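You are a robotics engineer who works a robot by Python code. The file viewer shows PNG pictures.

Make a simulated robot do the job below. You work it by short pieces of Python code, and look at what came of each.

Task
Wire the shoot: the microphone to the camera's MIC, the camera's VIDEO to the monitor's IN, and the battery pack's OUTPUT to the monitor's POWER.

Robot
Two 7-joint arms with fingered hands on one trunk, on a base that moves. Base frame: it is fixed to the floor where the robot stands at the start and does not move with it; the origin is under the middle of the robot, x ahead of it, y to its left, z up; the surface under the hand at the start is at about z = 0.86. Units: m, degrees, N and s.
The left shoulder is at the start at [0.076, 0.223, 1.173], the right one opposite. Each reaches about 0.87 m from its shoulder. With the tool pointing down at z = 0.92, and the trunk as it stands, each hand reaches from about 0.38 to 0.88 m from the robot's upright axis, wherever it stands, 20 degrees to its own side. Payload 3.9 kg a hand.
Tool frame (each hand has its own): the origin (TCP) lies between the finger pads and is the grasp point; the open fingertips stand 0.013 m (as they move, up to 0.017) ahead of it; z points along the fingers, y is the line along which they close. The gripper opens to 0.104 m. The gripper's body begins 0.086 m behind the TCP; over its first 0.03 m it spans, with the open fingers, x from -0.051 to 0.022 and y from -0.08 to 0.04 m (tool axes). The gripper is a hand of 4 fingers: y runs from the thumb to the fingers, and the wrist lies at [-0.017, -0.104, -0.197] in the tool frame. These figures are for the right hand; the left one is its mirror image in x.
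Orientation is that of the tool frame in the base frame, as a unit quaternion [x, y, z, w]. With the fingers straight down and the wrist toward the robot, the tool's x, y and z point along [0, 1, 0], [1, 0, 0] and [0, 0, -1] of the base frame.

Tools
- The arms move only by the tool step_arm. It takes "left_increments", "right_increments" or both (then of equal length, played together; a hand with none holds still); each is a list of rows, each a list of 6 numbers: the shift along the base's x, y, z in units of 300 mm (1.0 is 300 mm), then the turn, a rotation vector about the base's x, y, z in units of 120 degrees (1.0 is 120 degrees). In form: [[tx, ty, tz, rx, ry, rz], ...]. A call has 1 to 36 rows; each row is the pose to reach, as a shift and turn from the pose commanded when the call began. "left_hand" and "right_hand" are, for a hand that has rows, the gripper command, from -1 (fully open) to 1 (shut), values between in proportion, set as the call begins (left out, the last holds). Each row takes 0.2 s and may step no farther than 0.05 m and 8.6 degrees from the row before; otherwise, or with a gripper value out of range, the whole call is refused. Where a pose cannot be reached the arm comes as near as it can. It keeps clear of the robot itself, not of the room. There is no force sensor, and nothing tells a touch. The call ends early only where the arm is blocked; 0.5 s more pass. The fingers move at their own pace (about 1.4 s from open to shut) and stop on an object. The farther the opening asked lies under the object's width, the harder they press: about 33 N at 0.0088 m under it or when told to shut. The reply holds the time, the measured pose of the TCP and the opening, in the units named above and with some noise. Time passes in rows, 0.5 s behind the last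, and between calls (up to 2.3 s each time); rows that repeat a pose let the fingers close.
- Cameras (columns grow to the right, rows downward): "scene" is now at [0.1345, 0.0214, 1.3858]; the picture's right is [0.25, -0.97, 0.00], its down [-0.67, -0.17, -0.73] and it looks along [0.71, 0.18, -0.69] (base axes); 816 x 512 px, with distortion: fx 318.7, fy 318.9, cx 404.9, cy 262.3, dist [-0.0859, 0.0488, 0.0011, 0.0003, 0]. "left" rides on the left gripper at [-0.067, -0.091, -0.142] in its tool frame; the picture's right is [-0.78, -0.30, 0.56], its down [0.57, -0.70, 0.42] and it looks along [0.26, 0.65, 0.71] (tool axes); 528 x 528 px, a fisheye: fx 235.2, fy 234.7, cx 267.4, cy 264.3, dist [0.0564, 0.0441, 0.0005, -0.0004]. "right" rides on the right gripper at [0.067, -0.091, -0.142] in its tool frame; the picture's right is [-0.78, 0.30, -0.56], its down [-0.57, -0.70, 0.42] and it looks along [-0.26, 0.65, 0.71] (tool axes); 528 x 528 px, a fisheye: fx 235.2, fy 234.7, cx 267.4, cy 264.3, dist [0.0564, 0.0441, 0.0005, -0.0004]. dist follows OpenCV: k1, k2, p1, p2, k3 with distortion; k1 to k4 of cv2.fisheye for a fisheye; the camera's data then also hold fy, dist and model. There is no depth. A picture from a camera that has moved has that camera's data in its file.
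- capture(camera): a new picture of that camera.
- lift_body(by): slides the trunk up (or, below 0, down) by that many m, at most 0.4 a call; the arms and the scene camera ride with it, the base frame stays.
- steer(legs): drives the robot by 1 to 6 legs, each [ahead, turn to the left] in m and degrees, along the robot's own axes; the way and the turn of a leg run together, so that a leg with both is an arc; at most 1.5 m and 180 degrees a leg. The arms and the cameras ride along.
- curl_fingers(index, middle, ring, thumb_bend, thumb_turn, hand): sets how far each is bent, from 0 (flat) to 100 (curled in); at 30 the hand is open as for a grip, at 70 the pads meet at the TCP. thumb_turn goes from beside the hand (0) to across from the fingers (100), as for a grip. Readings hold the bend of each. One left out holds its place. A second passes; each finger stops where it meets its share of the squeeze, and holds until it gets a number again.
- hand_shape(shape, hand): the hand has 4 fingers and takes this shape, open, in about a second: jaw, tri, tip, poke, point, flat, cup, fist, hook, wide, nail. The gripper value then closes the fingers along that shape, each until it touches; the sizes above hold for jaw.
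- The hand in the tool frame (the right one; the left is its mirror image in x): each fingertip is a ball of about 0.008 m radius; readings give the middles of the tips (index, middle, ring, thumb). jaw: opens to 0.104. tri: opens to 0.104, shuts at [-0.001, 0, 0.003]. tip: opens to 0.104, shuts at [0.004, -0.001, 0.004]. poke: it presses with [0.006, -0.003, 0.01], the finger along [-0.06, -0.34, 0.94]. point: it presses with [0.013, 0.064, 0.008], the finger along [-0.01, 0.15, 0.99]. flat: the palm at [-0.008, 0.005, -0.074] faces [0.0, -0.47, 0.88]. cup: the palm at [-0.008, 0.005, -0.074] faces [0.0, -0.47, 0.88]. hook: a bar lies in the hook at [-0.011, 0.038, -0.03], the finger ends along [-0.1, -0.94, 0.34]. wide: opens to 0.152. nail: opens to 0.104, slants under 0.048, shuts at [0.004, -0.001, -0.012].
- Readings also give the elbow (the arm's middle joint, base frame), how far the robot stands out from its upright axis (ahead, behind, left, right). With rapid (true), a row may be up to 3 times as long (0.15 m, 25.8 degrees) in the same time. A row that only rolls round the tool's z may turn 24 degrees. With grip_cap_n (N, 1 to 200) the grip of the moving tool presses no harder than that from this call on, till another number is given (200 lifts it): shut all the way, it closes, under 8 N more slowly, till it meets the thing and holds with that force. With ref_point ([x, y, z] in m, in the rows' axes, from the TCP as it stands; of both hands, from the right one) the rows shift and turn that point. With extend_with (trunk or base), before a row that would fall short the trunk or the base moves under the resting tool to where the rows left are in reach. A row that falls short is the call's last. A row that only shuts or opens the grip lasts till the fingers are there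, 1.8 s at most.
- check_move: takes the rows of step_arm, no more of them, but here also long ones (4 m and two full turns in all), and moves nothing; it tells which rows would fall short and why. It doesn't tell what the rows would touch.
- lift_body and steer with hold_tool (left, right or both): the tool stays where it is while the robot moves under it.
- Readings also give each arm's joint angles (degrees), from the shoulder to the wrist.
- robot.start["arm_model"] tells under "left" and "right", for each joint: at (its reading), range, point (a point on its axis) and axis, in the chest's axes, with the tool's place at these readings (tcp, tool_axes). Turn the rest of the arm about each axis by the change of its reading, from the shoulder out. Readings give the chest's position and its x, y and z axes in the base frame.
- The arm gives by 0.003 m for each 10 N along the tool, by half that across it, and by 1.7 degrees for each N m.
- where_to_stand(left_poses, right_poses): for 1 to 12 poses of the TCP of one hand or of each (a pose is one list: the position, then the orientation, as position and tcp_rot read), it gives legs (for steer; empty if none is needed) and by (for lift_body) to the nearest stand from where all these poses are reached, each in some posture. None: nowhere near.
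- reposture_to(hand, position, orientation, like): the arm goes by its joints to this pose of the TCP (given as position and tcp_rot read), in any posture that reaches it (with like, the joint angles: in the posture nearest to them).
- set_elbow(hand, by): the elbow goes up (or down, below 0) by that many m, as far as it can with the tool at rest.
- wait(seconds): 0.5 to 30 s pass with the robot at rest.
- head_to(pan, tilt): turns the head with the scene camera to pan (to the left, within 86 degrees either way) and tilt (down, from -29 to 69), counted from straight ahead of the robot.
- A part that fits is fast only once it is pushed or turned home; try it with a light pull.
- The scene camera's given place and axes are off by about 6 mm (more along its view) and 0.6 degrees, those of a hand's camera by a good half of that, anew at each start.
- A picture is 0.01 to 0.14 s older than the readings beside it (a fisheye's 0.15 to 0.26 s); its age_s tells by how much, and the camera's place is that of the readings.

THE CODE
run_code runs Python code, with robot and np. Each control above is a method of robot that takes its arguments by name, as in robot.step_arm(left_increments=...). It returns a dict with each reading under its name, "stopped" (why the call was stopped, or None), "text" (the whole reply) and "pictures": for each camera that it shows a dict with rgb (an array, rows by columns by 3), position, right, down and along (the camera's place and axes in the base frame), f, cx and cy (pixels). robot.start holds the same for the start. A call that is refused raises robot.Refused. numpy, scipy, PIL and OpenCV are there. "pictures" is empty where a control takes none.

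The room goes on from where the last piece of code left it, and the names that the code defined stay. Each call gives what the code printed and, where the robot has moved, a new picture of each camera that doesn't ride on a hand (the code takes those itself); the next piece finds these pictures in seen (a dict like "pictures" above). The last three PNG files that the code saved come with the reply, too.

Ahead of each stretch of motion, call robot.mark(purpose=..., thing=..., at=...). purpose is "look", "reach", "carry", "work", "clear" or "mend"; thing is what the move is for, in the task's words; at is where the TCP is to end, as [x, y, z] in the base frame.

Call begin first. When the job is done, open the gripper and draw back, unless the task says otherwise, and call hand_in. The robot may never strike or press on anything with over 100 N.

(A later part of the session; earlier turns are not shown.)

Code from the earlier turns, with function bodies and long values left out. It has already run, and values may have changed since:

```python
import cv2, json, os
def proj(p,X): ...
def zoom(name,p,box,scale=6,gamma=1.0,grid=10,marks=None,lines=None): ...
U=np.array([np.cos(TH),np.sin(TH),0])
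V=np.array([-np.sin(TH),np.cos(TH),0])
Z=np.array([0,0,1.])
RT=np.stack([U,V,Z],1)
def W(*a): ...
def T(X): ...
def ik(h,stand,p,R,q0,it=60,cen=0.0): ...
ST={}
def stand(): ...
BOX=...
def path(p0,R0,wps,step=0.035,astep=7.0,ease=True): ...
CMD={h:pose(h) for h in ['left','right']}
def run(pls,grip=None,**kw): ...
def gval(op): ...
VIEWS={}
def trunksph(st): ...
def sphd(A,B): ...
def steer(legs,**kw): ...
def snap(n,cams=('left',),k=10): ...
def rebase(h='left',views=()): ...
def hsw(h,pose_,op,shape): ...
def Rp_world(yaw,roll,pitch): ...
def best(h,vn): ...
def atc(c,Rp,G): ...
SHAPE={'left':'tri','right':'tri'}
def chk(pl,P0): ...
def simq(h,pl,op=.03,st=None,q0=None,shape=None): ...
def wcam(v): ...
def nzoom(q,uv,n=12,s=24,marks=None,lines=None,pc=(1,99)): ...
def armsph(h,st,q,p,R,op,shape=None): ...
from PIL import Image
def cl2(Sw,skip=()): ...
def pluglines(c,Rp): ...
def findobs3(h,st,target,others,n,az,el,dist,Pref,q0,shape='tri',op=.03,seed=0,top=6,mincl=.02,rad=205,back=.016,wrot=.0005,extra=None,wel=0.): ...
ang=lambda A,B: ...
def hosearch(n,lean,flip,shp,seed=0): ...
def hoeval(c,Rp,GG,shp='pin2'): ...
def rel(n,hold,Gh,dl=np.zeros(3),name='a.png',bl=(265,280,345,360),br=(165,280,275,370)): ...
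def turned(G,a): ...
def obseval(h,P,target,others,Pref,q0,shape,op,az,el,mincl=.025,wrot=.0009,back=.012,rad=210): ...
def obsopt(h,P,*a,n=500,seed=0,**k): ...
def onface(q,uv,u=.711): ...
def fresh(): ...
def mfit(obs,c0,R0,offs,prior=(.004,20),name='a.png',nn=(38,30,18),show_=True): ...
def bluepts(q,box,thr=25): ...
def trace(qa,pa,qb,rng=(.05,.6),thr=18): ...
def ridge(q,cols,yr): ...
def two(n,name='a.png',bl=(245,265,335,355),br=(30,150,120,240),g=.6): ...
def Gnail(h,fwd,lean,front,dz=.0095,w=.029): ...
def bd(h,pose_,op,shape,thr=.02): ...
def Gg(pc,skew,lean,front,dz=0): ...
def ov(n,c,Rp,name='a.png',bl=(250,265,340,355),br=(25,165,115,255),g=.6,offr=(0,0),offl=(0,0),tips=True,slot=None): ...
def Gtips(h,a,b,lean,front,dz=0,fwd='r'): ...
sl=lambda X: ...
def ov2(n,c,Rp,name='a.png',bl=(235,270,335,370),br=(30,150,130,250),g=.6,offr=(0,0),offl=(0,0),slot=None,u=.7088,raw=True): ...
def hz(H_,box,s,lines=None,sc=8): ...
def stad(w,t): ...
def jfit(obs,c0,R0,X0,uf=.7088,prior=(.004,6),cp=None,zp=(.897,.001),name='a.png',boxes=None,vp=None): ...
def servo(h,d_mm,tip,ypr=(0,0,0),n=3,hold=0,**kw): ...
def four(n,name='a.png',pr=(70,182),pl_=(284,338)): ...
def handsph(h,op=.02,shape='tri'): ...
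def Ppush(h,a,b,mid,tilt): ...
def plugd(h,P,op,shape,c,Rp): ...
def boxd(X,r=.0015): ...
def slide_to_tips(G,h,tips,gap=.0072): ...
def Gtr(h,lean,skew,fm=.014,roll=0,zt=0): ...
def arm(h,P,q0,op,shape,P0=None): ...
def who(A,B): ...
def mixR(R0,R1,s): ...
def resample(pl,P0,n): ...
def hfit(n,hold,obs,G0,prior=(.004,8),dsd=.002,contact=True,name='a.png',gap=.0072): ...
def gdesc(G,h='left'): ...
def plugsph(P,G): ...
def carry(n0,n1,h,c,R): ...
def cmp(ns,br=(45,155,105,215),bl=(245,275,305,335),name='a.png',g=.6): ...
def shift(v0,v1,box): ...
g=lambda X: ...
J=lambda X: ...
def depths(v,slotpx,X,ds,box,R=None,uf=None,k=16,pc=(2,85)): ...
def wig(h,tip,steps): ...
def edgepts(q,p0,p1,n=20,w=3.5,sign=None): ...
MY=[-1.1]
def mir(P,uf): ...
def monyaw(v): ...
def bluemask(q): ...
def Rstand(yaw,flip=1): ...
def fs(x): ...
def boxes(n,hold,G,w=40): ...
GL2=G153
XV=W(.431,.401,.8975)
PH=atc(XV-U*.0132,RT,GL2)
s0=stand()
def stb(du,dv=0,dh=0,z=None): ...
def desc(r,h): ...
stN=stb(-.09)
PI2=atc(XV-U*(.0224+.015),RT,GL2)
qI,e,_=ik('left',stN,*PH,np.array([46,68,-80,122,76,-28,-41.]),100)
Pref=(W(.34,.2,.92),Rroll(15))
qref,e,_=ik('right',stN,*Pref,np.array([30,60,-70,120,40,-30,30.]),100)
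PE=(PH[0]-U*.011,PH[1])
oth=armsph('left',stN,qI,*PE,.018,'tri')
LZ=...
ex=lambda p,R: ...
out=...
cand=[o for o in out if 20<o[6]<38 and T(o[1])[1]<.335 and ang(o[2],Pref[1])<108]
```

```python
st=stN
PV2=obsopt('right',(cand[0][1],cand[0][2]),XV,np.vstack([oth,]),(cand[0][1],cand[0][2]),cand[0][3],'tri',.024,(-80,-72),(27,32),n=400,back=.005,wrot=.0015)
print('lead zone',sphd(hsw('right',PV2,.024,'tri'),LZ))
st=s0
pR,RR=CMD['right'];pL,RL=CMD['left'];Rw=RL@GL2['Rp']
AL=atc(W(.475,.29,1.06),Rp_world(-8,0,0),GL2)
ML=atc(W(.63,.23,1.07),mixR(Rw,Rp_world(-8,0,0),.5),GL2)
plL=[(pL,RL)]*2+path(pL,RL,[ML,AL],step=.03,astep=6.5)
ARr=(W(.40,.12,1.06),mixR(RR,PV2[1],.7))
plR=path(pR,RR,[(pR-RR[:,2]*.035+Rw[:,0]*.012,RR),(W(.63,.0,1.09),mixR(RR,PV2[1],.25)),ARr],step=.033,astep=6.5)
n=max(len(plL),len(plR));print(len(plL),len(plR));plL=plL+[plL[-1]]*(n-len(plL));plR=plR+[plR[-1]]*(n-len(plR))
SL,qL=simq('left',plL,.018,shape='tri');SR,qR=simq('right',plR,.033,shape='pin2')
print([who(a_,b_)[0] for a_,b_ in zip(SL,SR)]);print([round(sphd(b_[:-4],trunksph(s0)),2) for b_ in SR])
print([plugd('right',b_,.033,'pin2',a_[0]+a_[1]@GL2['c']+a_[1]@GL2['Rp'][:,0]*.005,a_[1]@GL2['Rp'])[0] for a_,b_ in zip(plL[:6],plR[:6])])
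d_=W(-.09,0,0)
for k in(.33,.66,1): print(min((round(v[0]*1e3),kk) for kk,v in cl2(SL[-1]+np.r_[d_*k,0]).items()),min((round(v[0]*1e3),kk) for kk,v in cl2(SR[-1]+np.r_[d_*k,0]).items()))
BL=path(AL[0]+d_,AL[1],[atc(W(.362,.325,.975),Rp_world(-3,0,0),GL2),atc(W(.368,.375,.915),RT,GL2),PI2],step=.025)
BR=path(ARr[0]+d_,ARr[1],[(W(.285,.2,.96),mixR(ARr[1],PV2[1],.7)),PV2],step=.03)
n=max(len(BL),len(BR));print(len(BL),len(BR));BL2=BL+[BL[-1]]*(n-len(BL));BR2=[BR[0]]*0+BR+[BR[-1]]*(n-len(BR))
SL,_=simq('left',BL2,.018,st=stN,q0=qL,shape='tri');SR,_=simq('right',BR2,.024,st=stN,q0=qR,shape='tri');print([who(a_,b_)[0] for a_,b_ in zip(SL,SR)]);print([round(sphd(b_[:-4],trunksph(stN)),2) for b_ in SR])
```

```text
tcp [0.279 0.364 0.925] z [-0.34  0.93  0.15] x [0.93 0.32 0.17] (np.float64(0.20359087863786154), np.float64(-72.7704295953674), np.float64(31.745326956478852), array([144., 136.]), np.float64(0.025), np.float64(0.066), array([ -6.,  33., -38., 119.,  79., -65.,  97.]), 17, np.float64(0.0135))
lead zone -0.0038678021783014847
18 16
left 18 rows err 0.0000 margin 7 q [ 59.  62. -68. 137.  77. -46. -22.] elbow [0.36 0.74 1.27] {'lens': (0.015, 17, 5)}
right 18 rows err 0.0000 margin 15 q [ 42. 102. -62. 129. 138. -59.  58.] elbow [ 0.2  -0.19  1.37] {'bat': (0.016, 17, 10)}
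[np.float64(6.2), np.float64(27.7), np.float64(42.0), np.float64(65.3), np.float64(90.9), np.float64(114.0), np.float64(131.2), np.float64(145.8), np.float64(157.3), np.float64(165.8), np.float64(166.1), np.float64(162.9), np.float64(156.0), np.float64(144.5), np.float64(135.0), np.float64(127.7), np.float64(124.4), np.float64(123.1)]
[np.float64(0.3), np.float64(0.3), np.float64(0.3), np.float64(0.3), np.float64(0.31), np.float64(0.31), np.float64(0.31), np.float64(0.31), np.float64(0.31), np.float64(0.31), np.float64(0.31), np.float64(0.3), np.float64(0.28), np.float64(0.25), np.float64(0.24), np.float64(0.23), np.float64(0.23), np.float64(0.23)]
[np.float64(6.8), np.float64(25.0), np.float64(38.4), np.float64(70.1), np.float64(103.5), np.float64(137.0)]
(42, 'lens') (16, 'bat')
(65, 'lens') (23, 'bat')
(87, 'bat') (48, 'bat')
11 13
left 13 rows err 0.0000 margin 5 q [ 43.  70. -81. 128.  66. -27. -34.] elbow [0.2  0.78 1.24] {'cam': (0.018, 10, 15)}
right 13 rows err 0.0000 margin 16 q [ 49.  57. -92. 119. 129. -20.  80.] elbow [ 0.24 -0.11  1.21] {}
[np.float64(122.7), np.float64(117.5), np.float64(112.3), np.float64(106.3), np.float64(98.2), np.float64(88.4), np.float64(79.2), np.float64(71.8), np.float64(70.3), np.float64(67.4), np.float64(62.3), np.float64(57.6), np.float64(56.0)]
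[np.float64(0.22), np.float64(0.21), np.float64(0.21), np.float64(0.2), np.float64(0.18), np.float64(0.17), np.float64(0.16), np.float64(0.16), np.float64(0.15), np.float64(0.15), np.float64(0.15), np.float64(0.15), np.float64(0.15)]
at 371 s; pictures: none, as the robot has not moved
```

```python
stN=stb(-.10);st=stN
qI,e,_=ik('left',stN,*PH,np.array([46,68,-80,122,76,-28,-41.]),100);oth=armsph('left',stN,qI,*PE,.018,'tri')
PV2=(W(.285,.315,.912),mixR(cand[0][2],PV2[1],.6))
print(obseval('right',PV2,XV,oth,PV2,cand[0][3],'tri',.024,(-80,-70),(25,35),back=.005),sphd(hsw('right',PV2,.024,'tri'),LZ))
st=s0;d_=W(-.10,0,0)
AL=atc(W(.505,.275,1.06),Rp_world(-12,0,0),GL2)
ML=atc(W(.635,.22,1.07),mixR(Rw,Rp_world(-12,0,0),.5),GL2)
plL=[(pL,RL)]*2+path(pL,RL,[ML,AL],step=.03,astep=6.5)
ARr=(W(.42,.10,1.08),mixR(RR,PV2[1],.6))
plR=path(pR,RR,[(pR-RR[:,2]*.035+Rw[:,0]*.012,RR),(W(.63,.0,1.09),mixR(RR,PV2[1],.2)),ARr],step=.033,astep=6.5)
n=max(len(plL),len(plR));print(len(plL),len(plR));plL=resample(plL,CMD['left'],n) if len(plL)<n else plL;plR=resample(plR,CMD['right'],n)
SL,qL=simq('left',plL,.018,shape='tri');SR,qR=simq('right',plR,.033,shape='pin2')
print([float(who(a_,b_)[0]) for a_,b_ in zip(SL,SR)],chk(plL,CMD['left']),chk(plR,CMD['right']))
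for k in(.33,.66,1): print(min((round(v[0]*1e3),kk) for kk,v in cl2(SL[-1]+np.r_[d_*k,0]).items()),min((round(v[0]*1e3),kk) for kk,v in cl2(SR[-1]+np.r_[d_*k,0]).items()))
BL=path(AL[0]+d_,AL[1],[atc(W(.372,.31,.975),Rp_world(-5,0,0),GL2),atc(W(.375,.37,.915),RT,GL2),PI2],step=.025)
BR=path(ARr[0]+d_,ARr[1],[(W(.285,.19,.97),mixR(ARr[1],PV2[1],.65)),PV2],step=.03)
n=max(len(BL),len(BR));print(len(BL),len(BR));BL2=BL+[BL[-1]]*(n-len(BL));BR2=[BR[0]]*0+BR+[BR[-1]]*(n-len(BR))
SL,_=simq('left',BL2,.018,st=stN,q0=qL,shape='tri');SR,_=simq('right',BR2,.024,st=stN,q0=qR,shape='tri');print([float(who(a_,b_)[0]) for a_,b_ in zip(SL,SR)])
```

```text
(np.float64(0.3231496392847751), (np.float64(0.23954850806471742), np.float64(-76.22691175537344), np.float64(28.13117040878077), array([123., 174.]), np.float64(0.017), np.float64(0.082), array([ -6.,  39., -34., 120.,  80., -66.,  93.]), 0, np.float64(0.0836))) 0.012166565628431186
17 15
left 17 rows err 0.0000 margin 15 q [ 63.  57. -68. 129.  86. -47. -31.] elbow [0.38 0.72 1.28] {'lens': (0.023, 16, 5)}
right 17 rows err 0.0001 margin 13 q [ 51. 105. -64. 131. 131. -61.  58.] elbow [ 0.19 -0.18  1.39] {}
[5.9, 22.2, 37.3, 57.4, 80.5, 105.2, 126.9, 143.2, 156.1, 165.3, 167.7, 165.0, 159.2, 150.6, 140.9, 133.3, 128.7] (np.float64(0.024), np.float64(6.2)) (np.float64(0.028), np.float64(5.0))
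(31, 'lens') (48, 'bat')
(50, 'lens') (48, 'bat')
(76, 'lens') (53, 'bat')
11 12
left 12 rows err 0.0000 margin 11 q [ 44.  70. -81. 126.  69. -27. -36.] elbow [0.2  0.78 1.25] {'cam': (0.018, 10, 15)}
right 12 rows err 0.0000 margin 13 q [ 42.  64. -85. 121. 115. -26.  87.] elbow [ 0.2  -0.14  1.22] {'table': (0.017, 11, 4)}
[124.7, 116.8, 109.4, 102.7, 96.8, 93.0, 89.4, 85.9, 84.5, 78.8, 75.2, 71.2]
at 371 s; pictures: none, as the robot has not moved
```

```python
robot.mark(purpose='carry',thing="blue video lead's free plug to the camera's VIDEO",at=[float(x) for x in PI2[0]])
run({'left':plL,'right':plR})
snap('154',('left','right'),k=4)
Image.fromarray(np.hstack([VIEWS['154l']['rgb'],VIEWS['154r']['rgb']]).astype(np.uint8)).save('c.png');print(ST['left_fingertips'])
```

```text
left t 374.8 uvz [0.4973 0.275  1.0611] err mm [ 1.  -0.4 -0.3] rot err [ 0.11 -0.16 -0.06] open 0.0121 q [64.4, 57.0, -68.8, 128.5, 87.0, -47.0, -31.1] elbow [0.38 0.72 1.28] chest z 1.3072
right t 374.8 uvz [0.4197 0.0993 1.0797] err mm [-0.3 -0.7 -0.3] rot err [-0.13 -0.4   0.24] open 0.0336 q [50.2, 105.7, -62.5, 131.3, 131.2, -61.5, 58.0] elbow [ 0.19 -0.18  1.39] chest z 1.3072
["left joints allow a turn about the tool's z of: [180.0, -140.0]", "right joints allow a turn about the tool's z of: [130.0, -50.0]"]
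[[-0.0079, 0.0152, 0.0037], [0.0114, 0.0132, 0.0045], [0.0296, -0.0046, -0.0644], [0.0, -0.0173, 0.0029]]
at 375 s; pictures: scene, c.png
```

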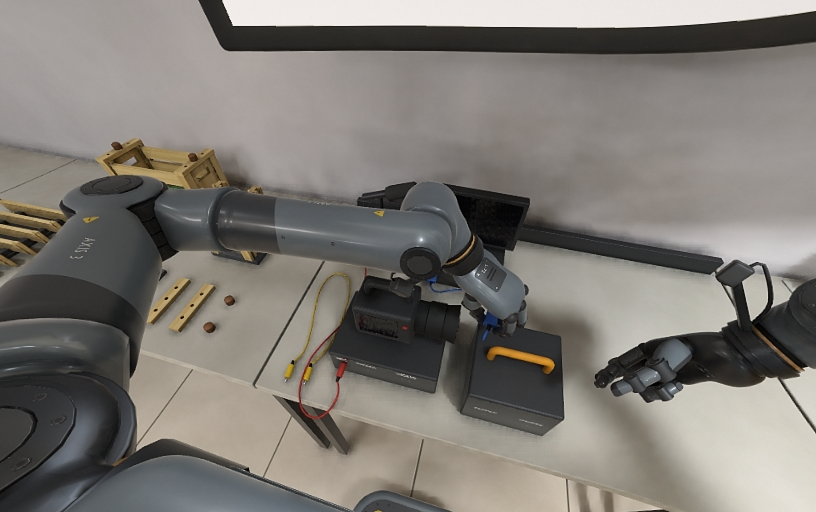

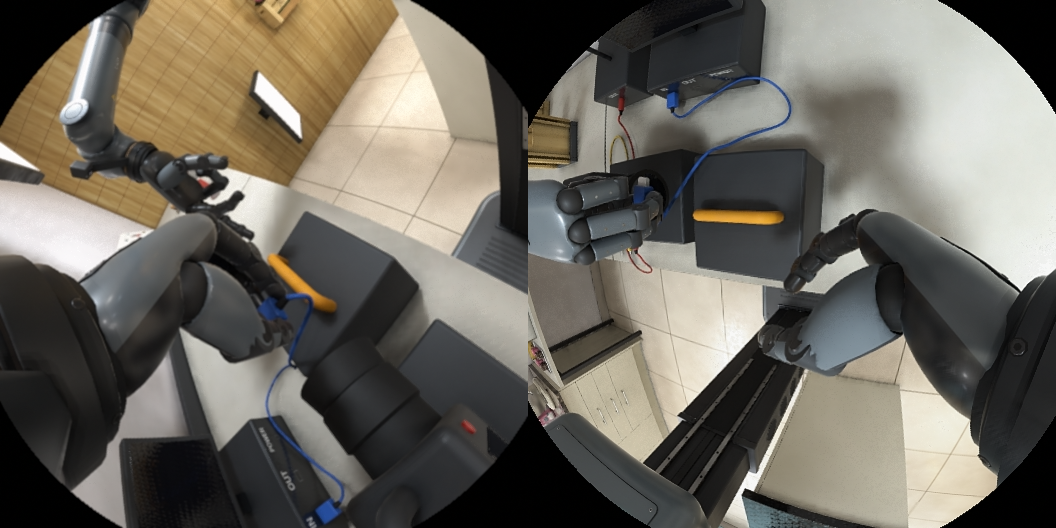

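```python
steer([[-.10,0]])
st=stand();print(st,stN)
snap('155',('left','right','scene'),k=6)
Image.fromarray(np.hstack([VIEWS['155l']['rgb'],VIEWS['155r']['rgb']]).astype(np.uint8)).save('c.png')
qs=wcam('155s');Image.fromarray(zoom(None,qs,(270,240,580,420),5,.7,grid=10,lines=[proj(qs,sl(XV))]+[proj(qs,np.array([W(b[0],b[2],b[5]),W(b[0],b[3],b[5]),W(b[0],b[3],b[4]),W(b[0],b[2],b[4]),W(b[0],b[2],b[5])])) for b in(BOX['cam'],BOX['bat'])])).save('a.png')
```

```text
base [-0.034   0.3228] -0.5999999999999996
left t 377.1 uvz [0.3977 0.2767 1.0622] err mm [ 4.2 -2.4  0.8] rot err [ 0.11 -0.05 -0.27] open 0.0121 q [64.5, 57.0, -68.8, 128.5, 87.1, -47.1, -31.1] elbow [0.28 0.72 1.28] chest z 1.3073
(0.0507, 0.3191, np.float64(-14.792267605829826), 1.3073) (np.float64(0.04949842685931305), np.float64(0.3165999012722743), np.float64(-14.779725204087686), 1.3111)
at 378 s; pictures: scene, c.png, a.png
```

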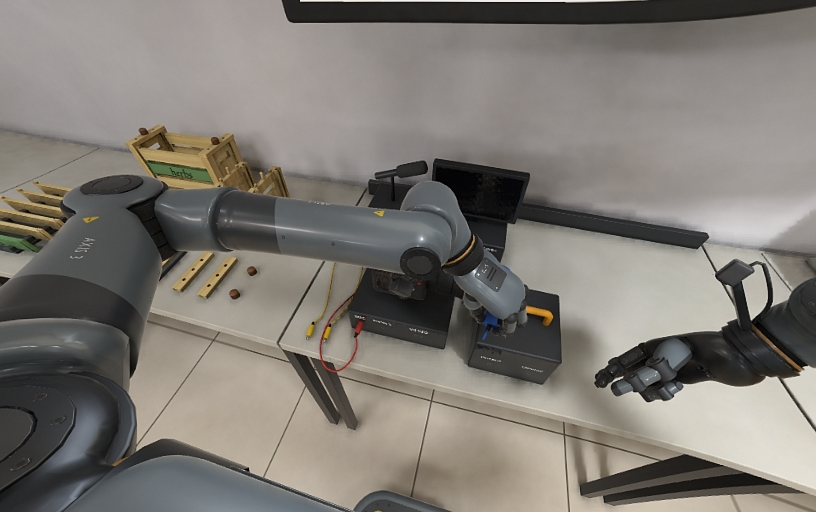

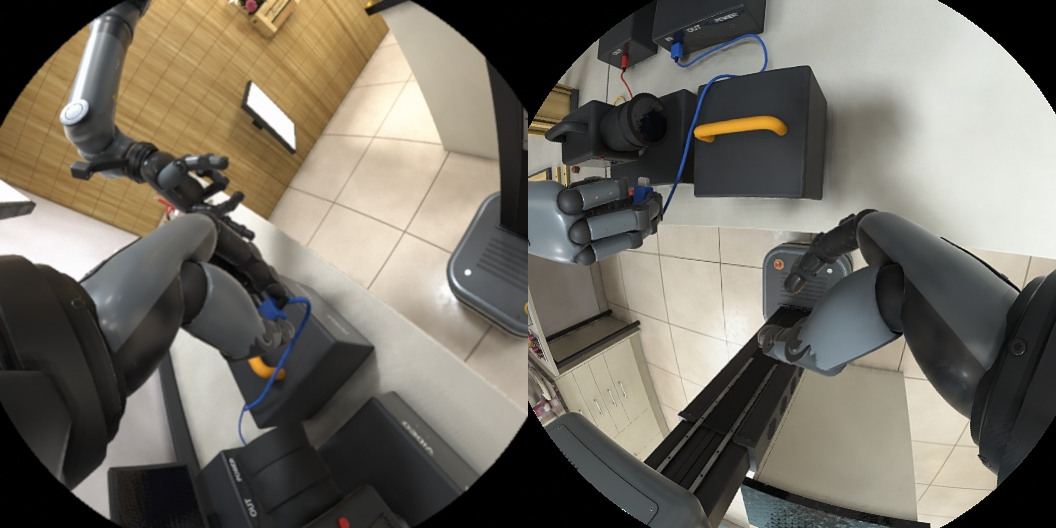

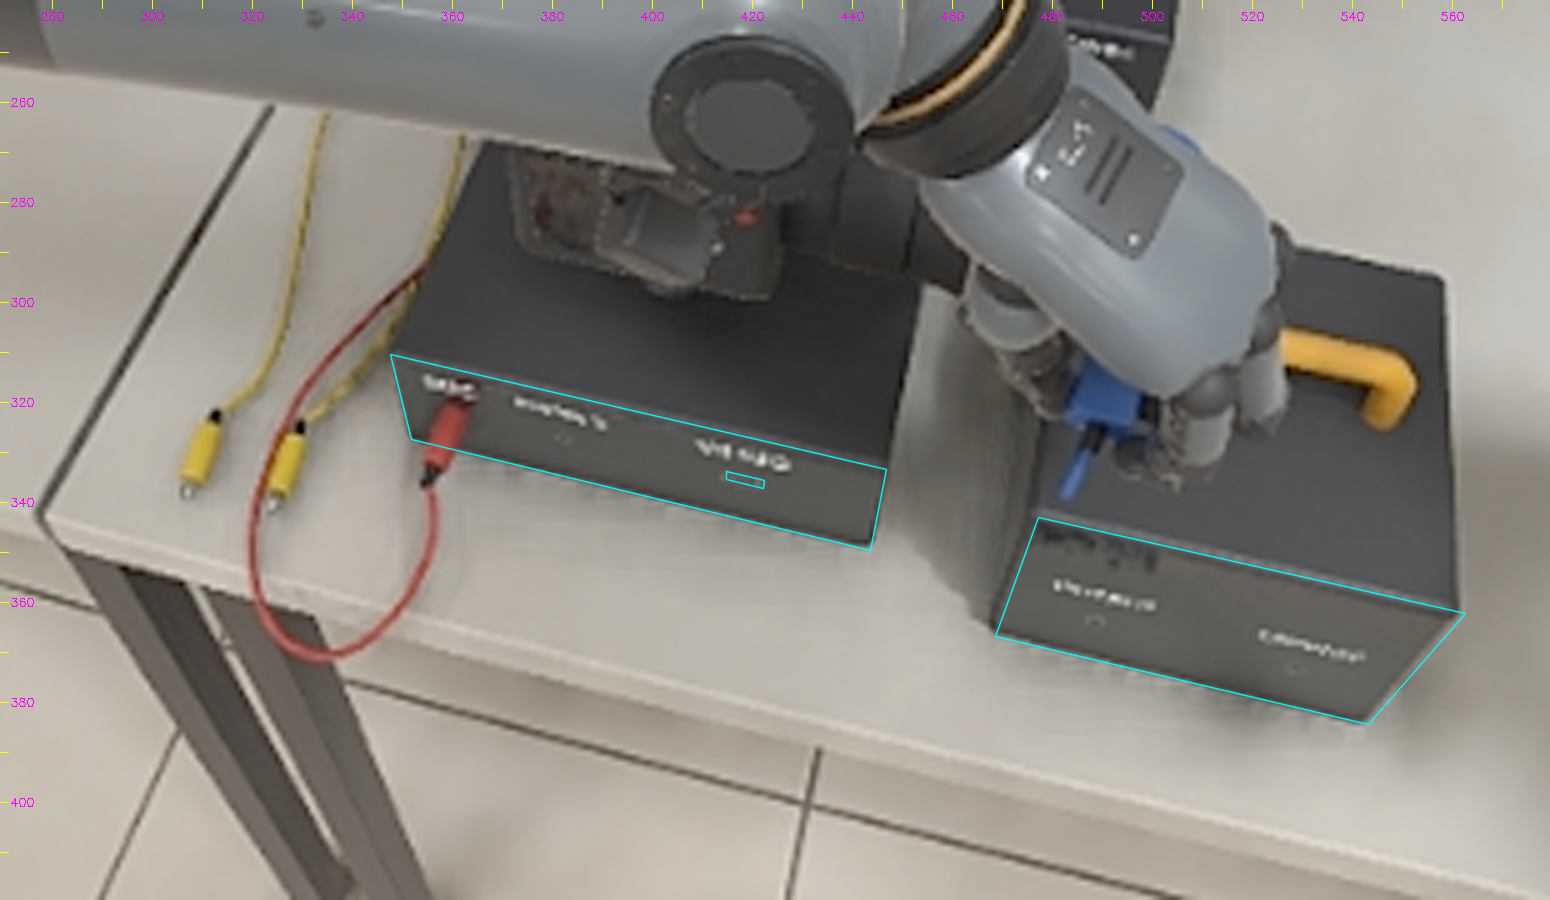

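```python
rebase('left',['155l']);rebase('right',['155r'])
BL=path(*CMD['left'],[atc(W(.372,.315,.985),Rp_world(-5,0,0),GL2),atc(W(.375,.375,.92),RT,GL2),PI2],step=.022)
BR=path(*CMD['right'],[(W(.283,.19,.97),mixR(CMD['right'][1],PV2[1],.65)),(PV2[0]+W(-.004,0,0),PV2[1])],step=.03)
n=max(len(BL),len(BR));BL=resample(BL,CMD['left'],n);BR=resample(BR,CMD['right'],n)
SL,_=simq('left',BL,.018,shape='tri');SR,_=simq('right',BR,.04,shape='tri');print(n,chk(BL,CMD['left']),chk(BR,CMD['right']),min(who(a_,b_)[0] for a_,b_ in zip(SL,SR)))
run({'left':BL,'right':BR},{'right':gval(.026)});SHAPE['right']='tri'
snap('156',('left','right','scene'),k=10)
print(ST['right_shape'],ST['left_fingertips'])
Image.fromarray(np.hstack([VIEWS['156l']['rgb'],VIEWS['156r']['rgb']]).astype(np.uint8)).save('c.png')
MY[0]=0
PL_=best('left','156l');c=PL_[0]+PL_[1]@GL2['c'];Rb=PL_[1]@GL2['Rp']
u_,v_=proj(wcam('156r'),XV-U*.012)[0].astype(int)
ov2('156',c,Rb,slot=XV,u=.431,br=(u_-45,v_-45,u_+45,v_+45),bl=(220,280,310,370))
```

```text
rebase [ 4.7 -2.9 -0.4] [ 0.14 -0.04 -0.27]
rebase [ 1.1 -3.3  0. ] [-0.01 -0.07 -0.01]
left 12 rows err 0.0000 margin 9 q [ 45.  70. -81. 127.  68. -27. -34.] elbow [0.2  0.78 1.24] {'cam': (0.018, 11, 15)}
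right 12 rows err 0.0000 margin 12 q [ 41.  65. -85. 122. 114. -26.  87.] elbow [ 0.19 -0.14  1.22] {'table': (0.019, 11, 4)}
12 (np.float64(0.021), np.float64(1.7)) (np.float64(0.028), np.float64(4.4)) 75.4
left t 380.7 uvz [0.3831 0.401  0.8988] err mm [-1.9  1.4 -0.1] rot err [-0.04 -0.02 -0.11] open 0.0111 q [44.4, 70.2, -80.5, 127.3, 68.8, -27.1, -35.4] elbow [0.2  0.78 1.24] chest z 1.307
right t 380.7 uvz [0.2813 0.3144 0.911 ] err mm [ 0.3 -0.6 -1. ] rot err [-0.2  -0.04 -0.06] open 0.024 q [39.3, 65.5, -82.6, 122.6, 111.7, -26.8, 88.9] elbow [ 0.19 -0.14  1.21] chest z 1.307
["left joints allow a turn about the tool's z of: [240.0, -140.0]", "right joints allow a turn about the tool's z of: [130.0, -190.0]"]
tri [[-0.0081, 0.0158, 0.0046], [0.0114, 0.0132, 0.0045], [0.0296, -0.0046, -0.0644], [0.0, -0.0173, 0.0029]]
at 381 s; pictures: scene, c.png, a.png, raw.png
```

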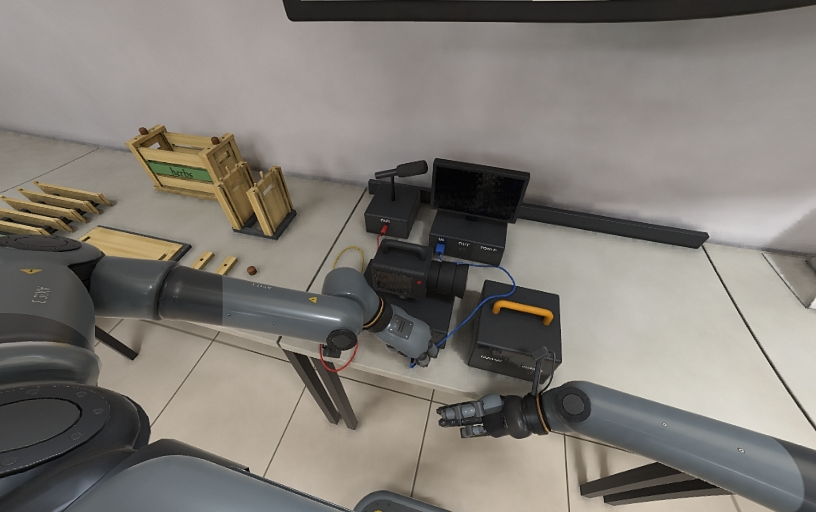

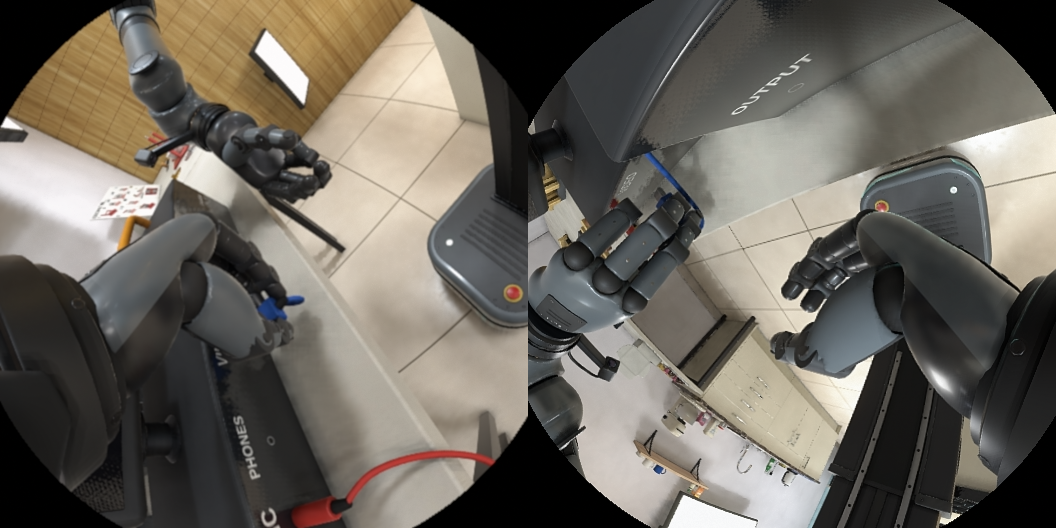

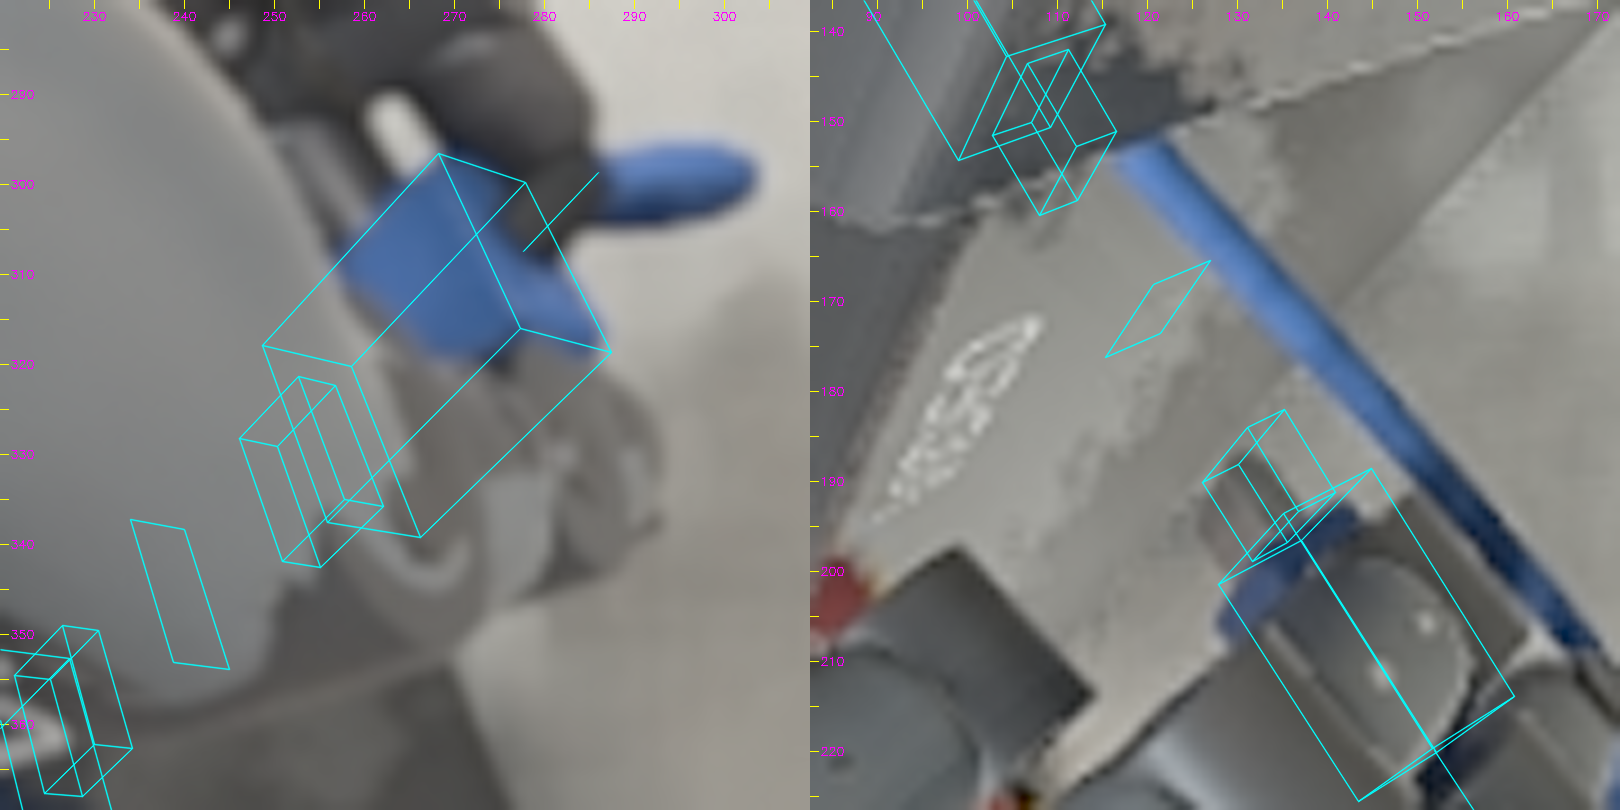

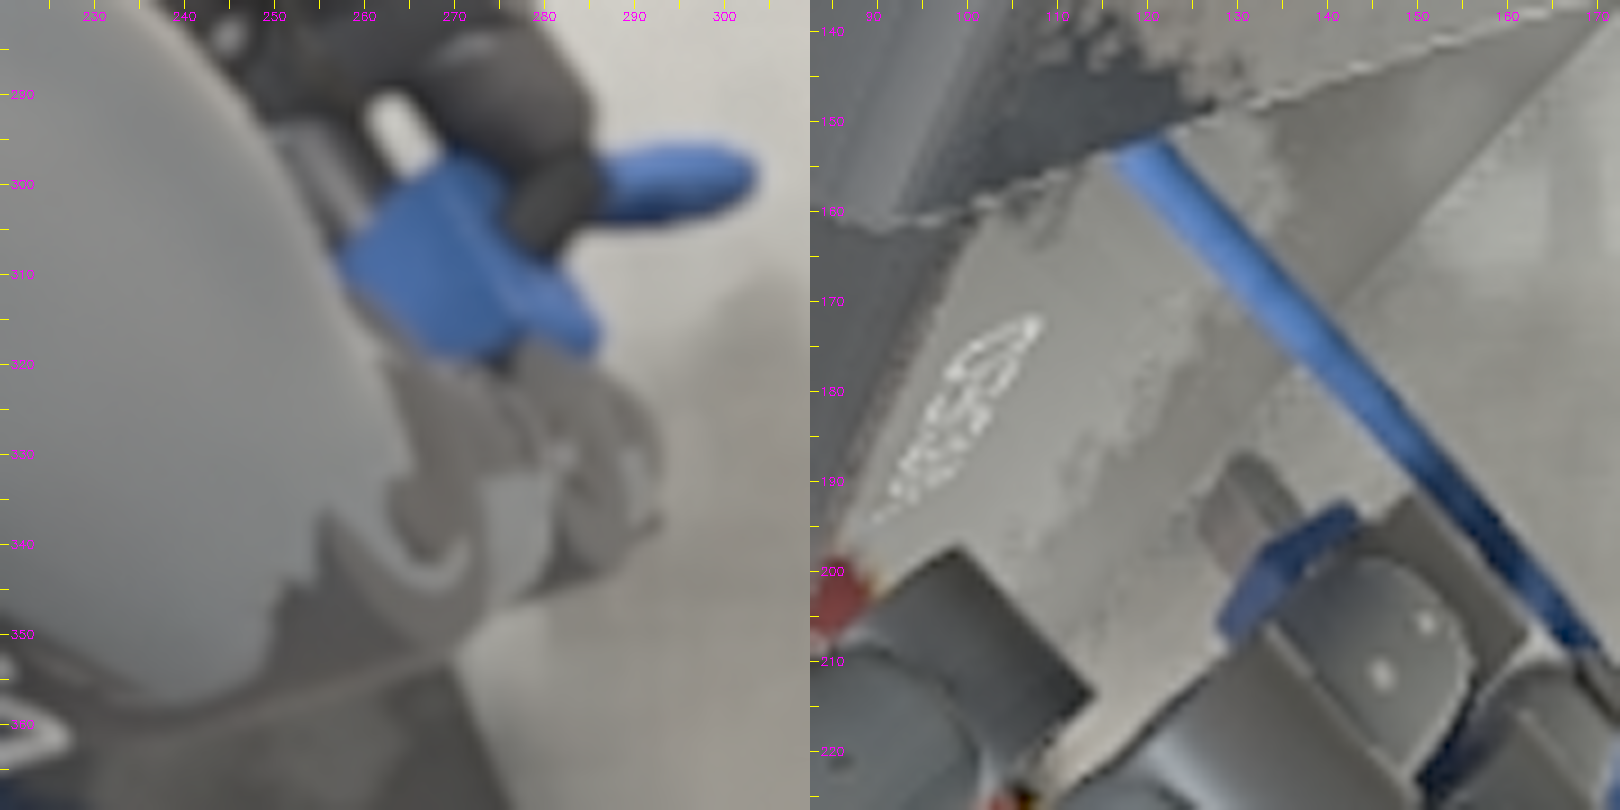

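```python
snap('156',('left','right'),k=30)
Image.fromarray(np.hstack([nzoom(VIEWS['156r'],(113,175),28,14,pc=(15,90)),nzoom(VIEWS['155l'],(432,432),28,14,pc=(3,90))])).save('a.png')
# all earlier views in which VIDEO's face is seen well
rows_=[]
for k,v in VIEWS.items():
    try: q=wcam(k)
    except Exception as e: continue
    d=q['position']-XV;D=np.linalg.norm(d);cs=-(d@U)/D
    if cs<.2 or (-d@q['along'])/D<.4: continue
    uv=proj(q,XV)[0];H_,W_=v['rgb'].shape[:2]
    if 10<uv[0]<W_-10 and 10<uv[1]<H_-10: rows_.append((round(q['f']/D*np.sqrt(cs)/1000,2),k,uv.round(),round(D,2),round(cs,2),v['ST']['time_s'] if 'ST' in v else None))
rows_.sort(key=lambda r:-r[0]);print(rows_[:25])
ims=[];
for r in rows_[:24]:
    q=wcam(r[1]);ims.append(nzoom(q,r[2],20,6,marks=[proj(q,XV)[0]],pc=(3,92)));cv2.putText(ims[-1],r[1],(5,230),0,.6,(255,0,0),2)
ims=[i for i in ims if i.shape==(240,240,3)];ims+=[ims[0]*0]*(24-len(ims))
Image.fromarray(np.vstack([np.hstack(ims[i:i+6]) for i in(0,6,12,18)])).save('b.png')
```

```text
[(np.float64(0.9), '156l', array([239., 345.]), np.float64(0.21), np.float64(0.63), 380.7), (np.float64(0.75), '36l', array([214.,  69.]), np.float64(0.28), np.float64(0.81), 137.4), (np.float64(0.73), '38r', array([243., 149.]), np.float64(0.21), np.float64(0.43), 147.6), (np.float64(0.73), '39r', array([252., 148.]), np.float64(0.2), np.float64(0.4), 148.5), (np.float64(0.71), '40r', array([258., 148.]), np.float64(0.2), np.float64(0.37), 150.1), (np.float64(0.68), '37r', array([209., 155.]), np.float64(0.25), np.float64(0.5), 146.1), (np.float64(0.68), '41r', array([269., 148.]), np.float64(0.2), np.float64(0.33), 151.7), (np.float64(0.68), '45r', array([269., 147.]), np.float64(0.2), np.float64(0.33), 155.1), (np.float64(0.67), '42r', array([269., 147.]), np.float64(0.2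), np.float64(0.33), 152.6), (np.float64(0.67), '43r', array([272., 146.]), np.float64(0.2), np.float64(0.32), 153.5), (np.float64(0.66), '44r', array([275., 145.]), np.float64(0.2), np.float64(0.31), 154.2), (np.float64(0.62), '19l', array([517., 418.]), np.float64(0.27), np.float64(0.49), 53.5), (np.float64(0.62), '20l', array([517., 418.]), np.float64(0.27), np.float64(0.49), 53.5), (np.float64(0.61), '18l', array([517., 418.]), np.float64(0.27), np.float64(0.49), 46.0), (np.float64(0.5), '156r', array([121., 171.]), np.float64(0.23), np.float64(0.25), 380.7), (np.float64(0.49), '24l', array([ 81., 171.]), np.float64(0.37), np.float64(0.61), 85.9), (np.float64(0.49), '25l', array([ 81., 171.]), np.float64(0.37), np.float64(0.61), 89.8), (np.float64(0.49), '26l', array([ 82., 170.]), np.float64(0.37), np.float64(0.61), 92.3), (np.float64(0.49), '27l', array([ 81., 170.]), np.float64(0.37), np.float64(0.61), 95.8), (np.float64(0.49), '28l', array([ 81., 170.]), np.float64(0.37), np.float64(0.61), 95.8), (np.float64(0.49), '29l', array([ 81., 170.]), np.float64(0.37), np.float64(0.61), 95.8), (np.float64(0.49), '36r', array([105., 393.]), np.float64(0.36), np.float64(0.58), 137.4), (np.float64(0.43), '155l', array([423., 429.]), np.float64(0.3), np.float64(0.31), 377.1), (np.float64(0.41), '59l', array([437., 268.]), np.float64(0.29), np.float64(0.25), 189.6), (np.float64(0.35), '35r', array([254., 410.]), np.float64(0.37), np.float64(0.3), 132.4)]
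at 381 s; pictures: a.png, b.png
```

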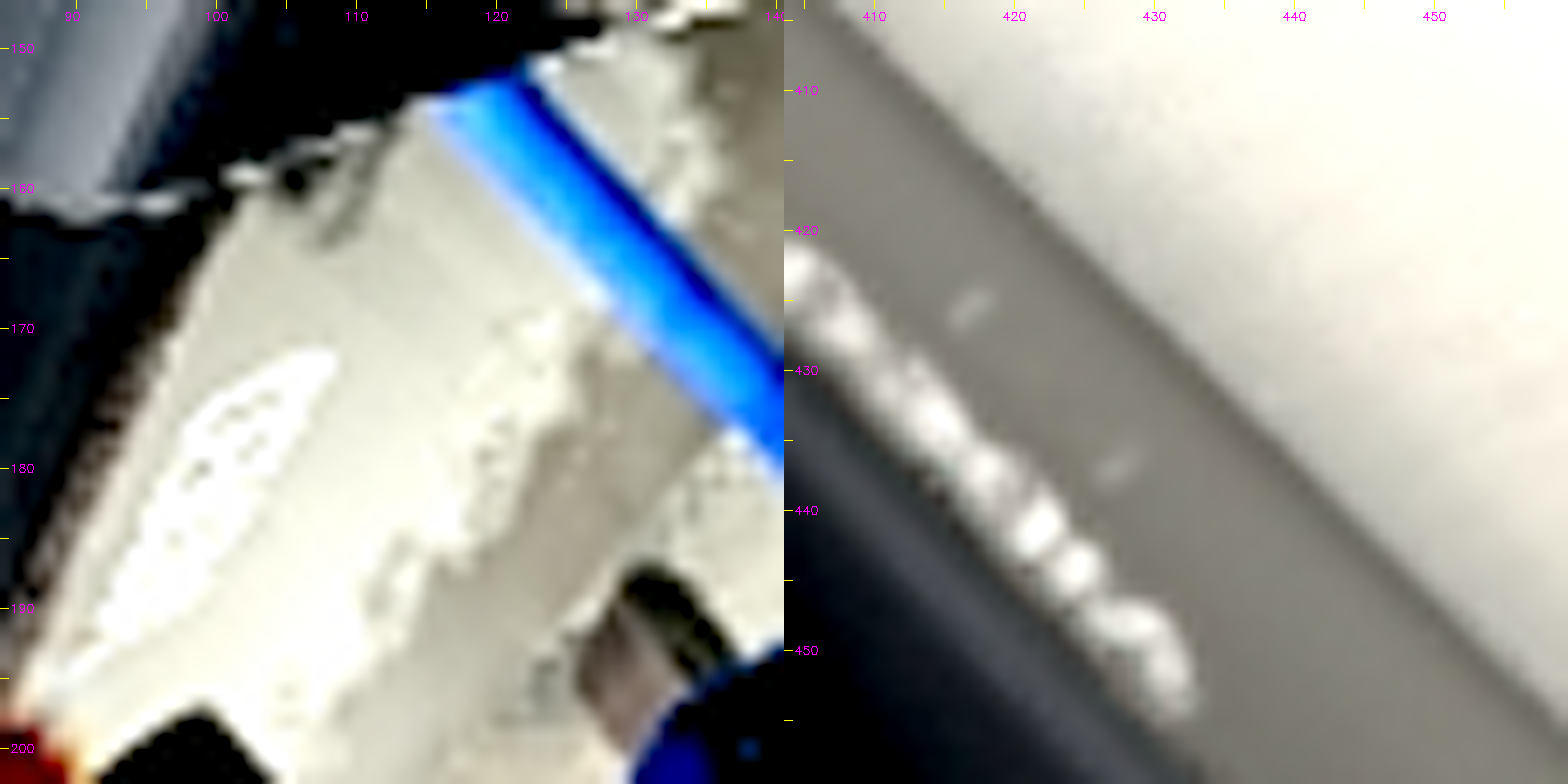

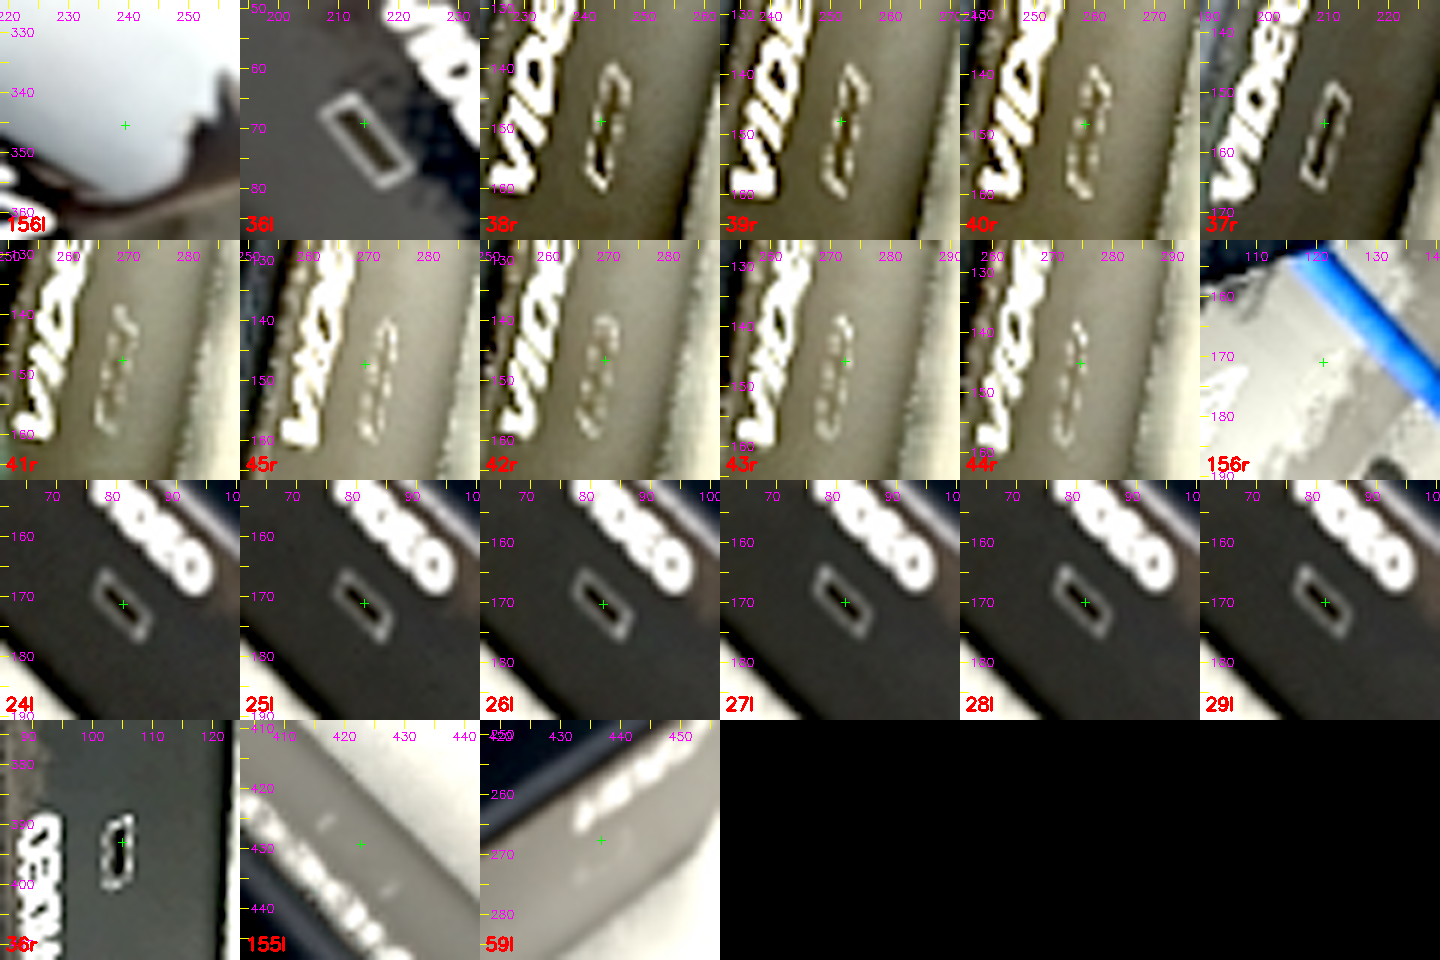

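```python
def ortho(q,u,v0,v1,z0,z1,s=7,pc=(3,99),grid=True,yaw=0,vref=None):
    vs=np.arange(v0,v1,-.001/s);zs=np.arange(z1,z0,-.001/s);VV,ZZ=np.meshgrid(vs,zs)
    uu=u+(0 if vref is None else -np.tan(np.radians(yaw))*(VV.ravel()-vref))+0*VV.ravel()
    P=np.outer(uu,U)+np.outer(VV.ravel(),V)+np.outer(ZZ.ravel(),Z);uv=proj(q,P).astype(np.float32)
    im=cv2.remap(q['rgbf'].astype(np.float32),uv[:,0].reshape(VV.shape),uv[:,1].reshape(VV.shape),cv2.INTER_CUBIC)
    if pc is None: return im
    lo,hi=np.percentile(im,pc);im=(255*np.clip((im-lo)/(hi-lo),0,1)**.6).astype(np.uint8).copy()
    if grid:
        for v in np.arange(np.floor(v0*100)/100,v1,-.01):
            x=int((v0-v)*1000*s);cv2.line(im,(x,0),(x,8),(255,255,0),1);cv2.putText(im,'%d'%round(v*1000),(x-12,20),0,.4,(255,0,255),1)
        for z in np.arange(np.ceil(z0*100)/100,z1,.01):
            y=int((z1-z)*1000*s);cv2.line(im,(0,y),(8,y),(255,255,0),1);cv2.putText(im,'%d'%round(z*1000),(10,y+4),0,.4,(255,0,255),1)
    return im
Image.fromarray(np.vstack([ortho(wcam(v),.431,.56,.335,.885,.937) for v in['36l','38r','156r','156l']])).save('a.png')
```

```text
at 381 s; pictures: a.png
```

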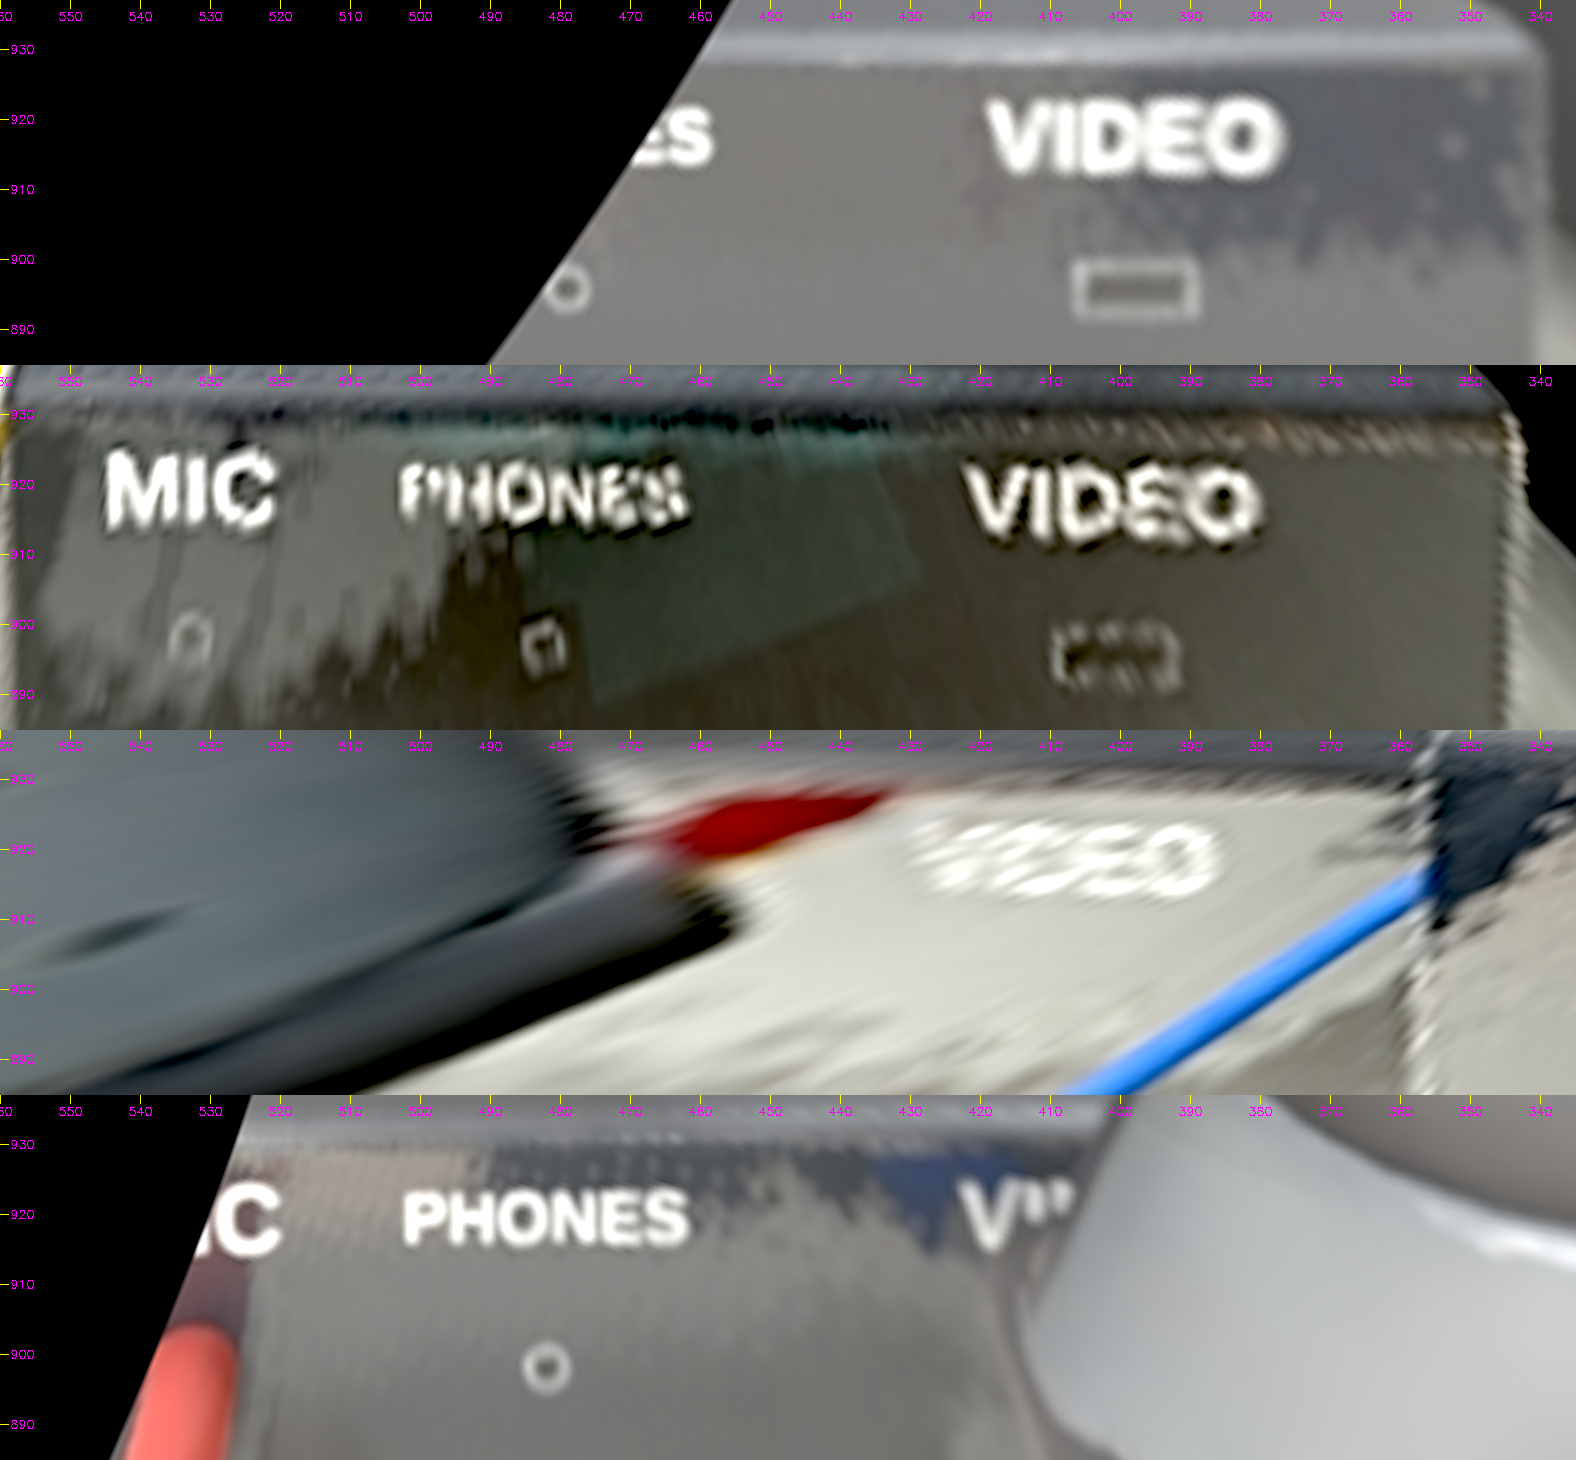

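```python
Image.fromarray(np.hstack([nzoom(VIEWS['156r'],(138,202),22,18,pc=(1,97)),nzoom(VIEWS['156l'],(273,308),22,18,pc=(1,90))])).save('a.png')
ql,qr=wcam('156l'),wcam('156r')
pV=proj(ql,W(.431,.4183,.9150))[0];pP=proj(ql,W(.431,.4818,.8980))[0];pO=proj(qr,W(.431,.3925,.9185))[0];print(pV,pP,pO)
Image.fromarray(np.hstack([nzoom(qr,(100,182),22,18,pc=(30,100),marks=[pO]),nzoom(ql,(230,370),22,18,pc=(1,99),marks=[pV])])).save('b.png')
qs=wcam('156s');Image.fromarray(zoom(None,qs,(385,330,455,385),16,.6,grid=5,lines=[proj(qs,l) for l in pluglines(c,Rb)]+[proj(qs,sl(XV))])).save('c.png')
J=lambda q,X:np.array([(proj(q,X+W(e*1e-3))[0]-proj(q,X)[0]) for e in np.eye(3)]).round(2)
print(J(qr,XV),J(ql,XV))
```

```text
[227.08134811 361.07099709] [270.51618413 439.98715001] [102.63638358 175.76764074]
[[-0.58 -0.95]
 [-0.33  0.49]
 [-0.94  0.41]] [[-0.63  0.64]
 [ 0.3   0.96]
 [-0.93 -0.14]]
at 381 s; pictures: a.png, b.png, c.png
```

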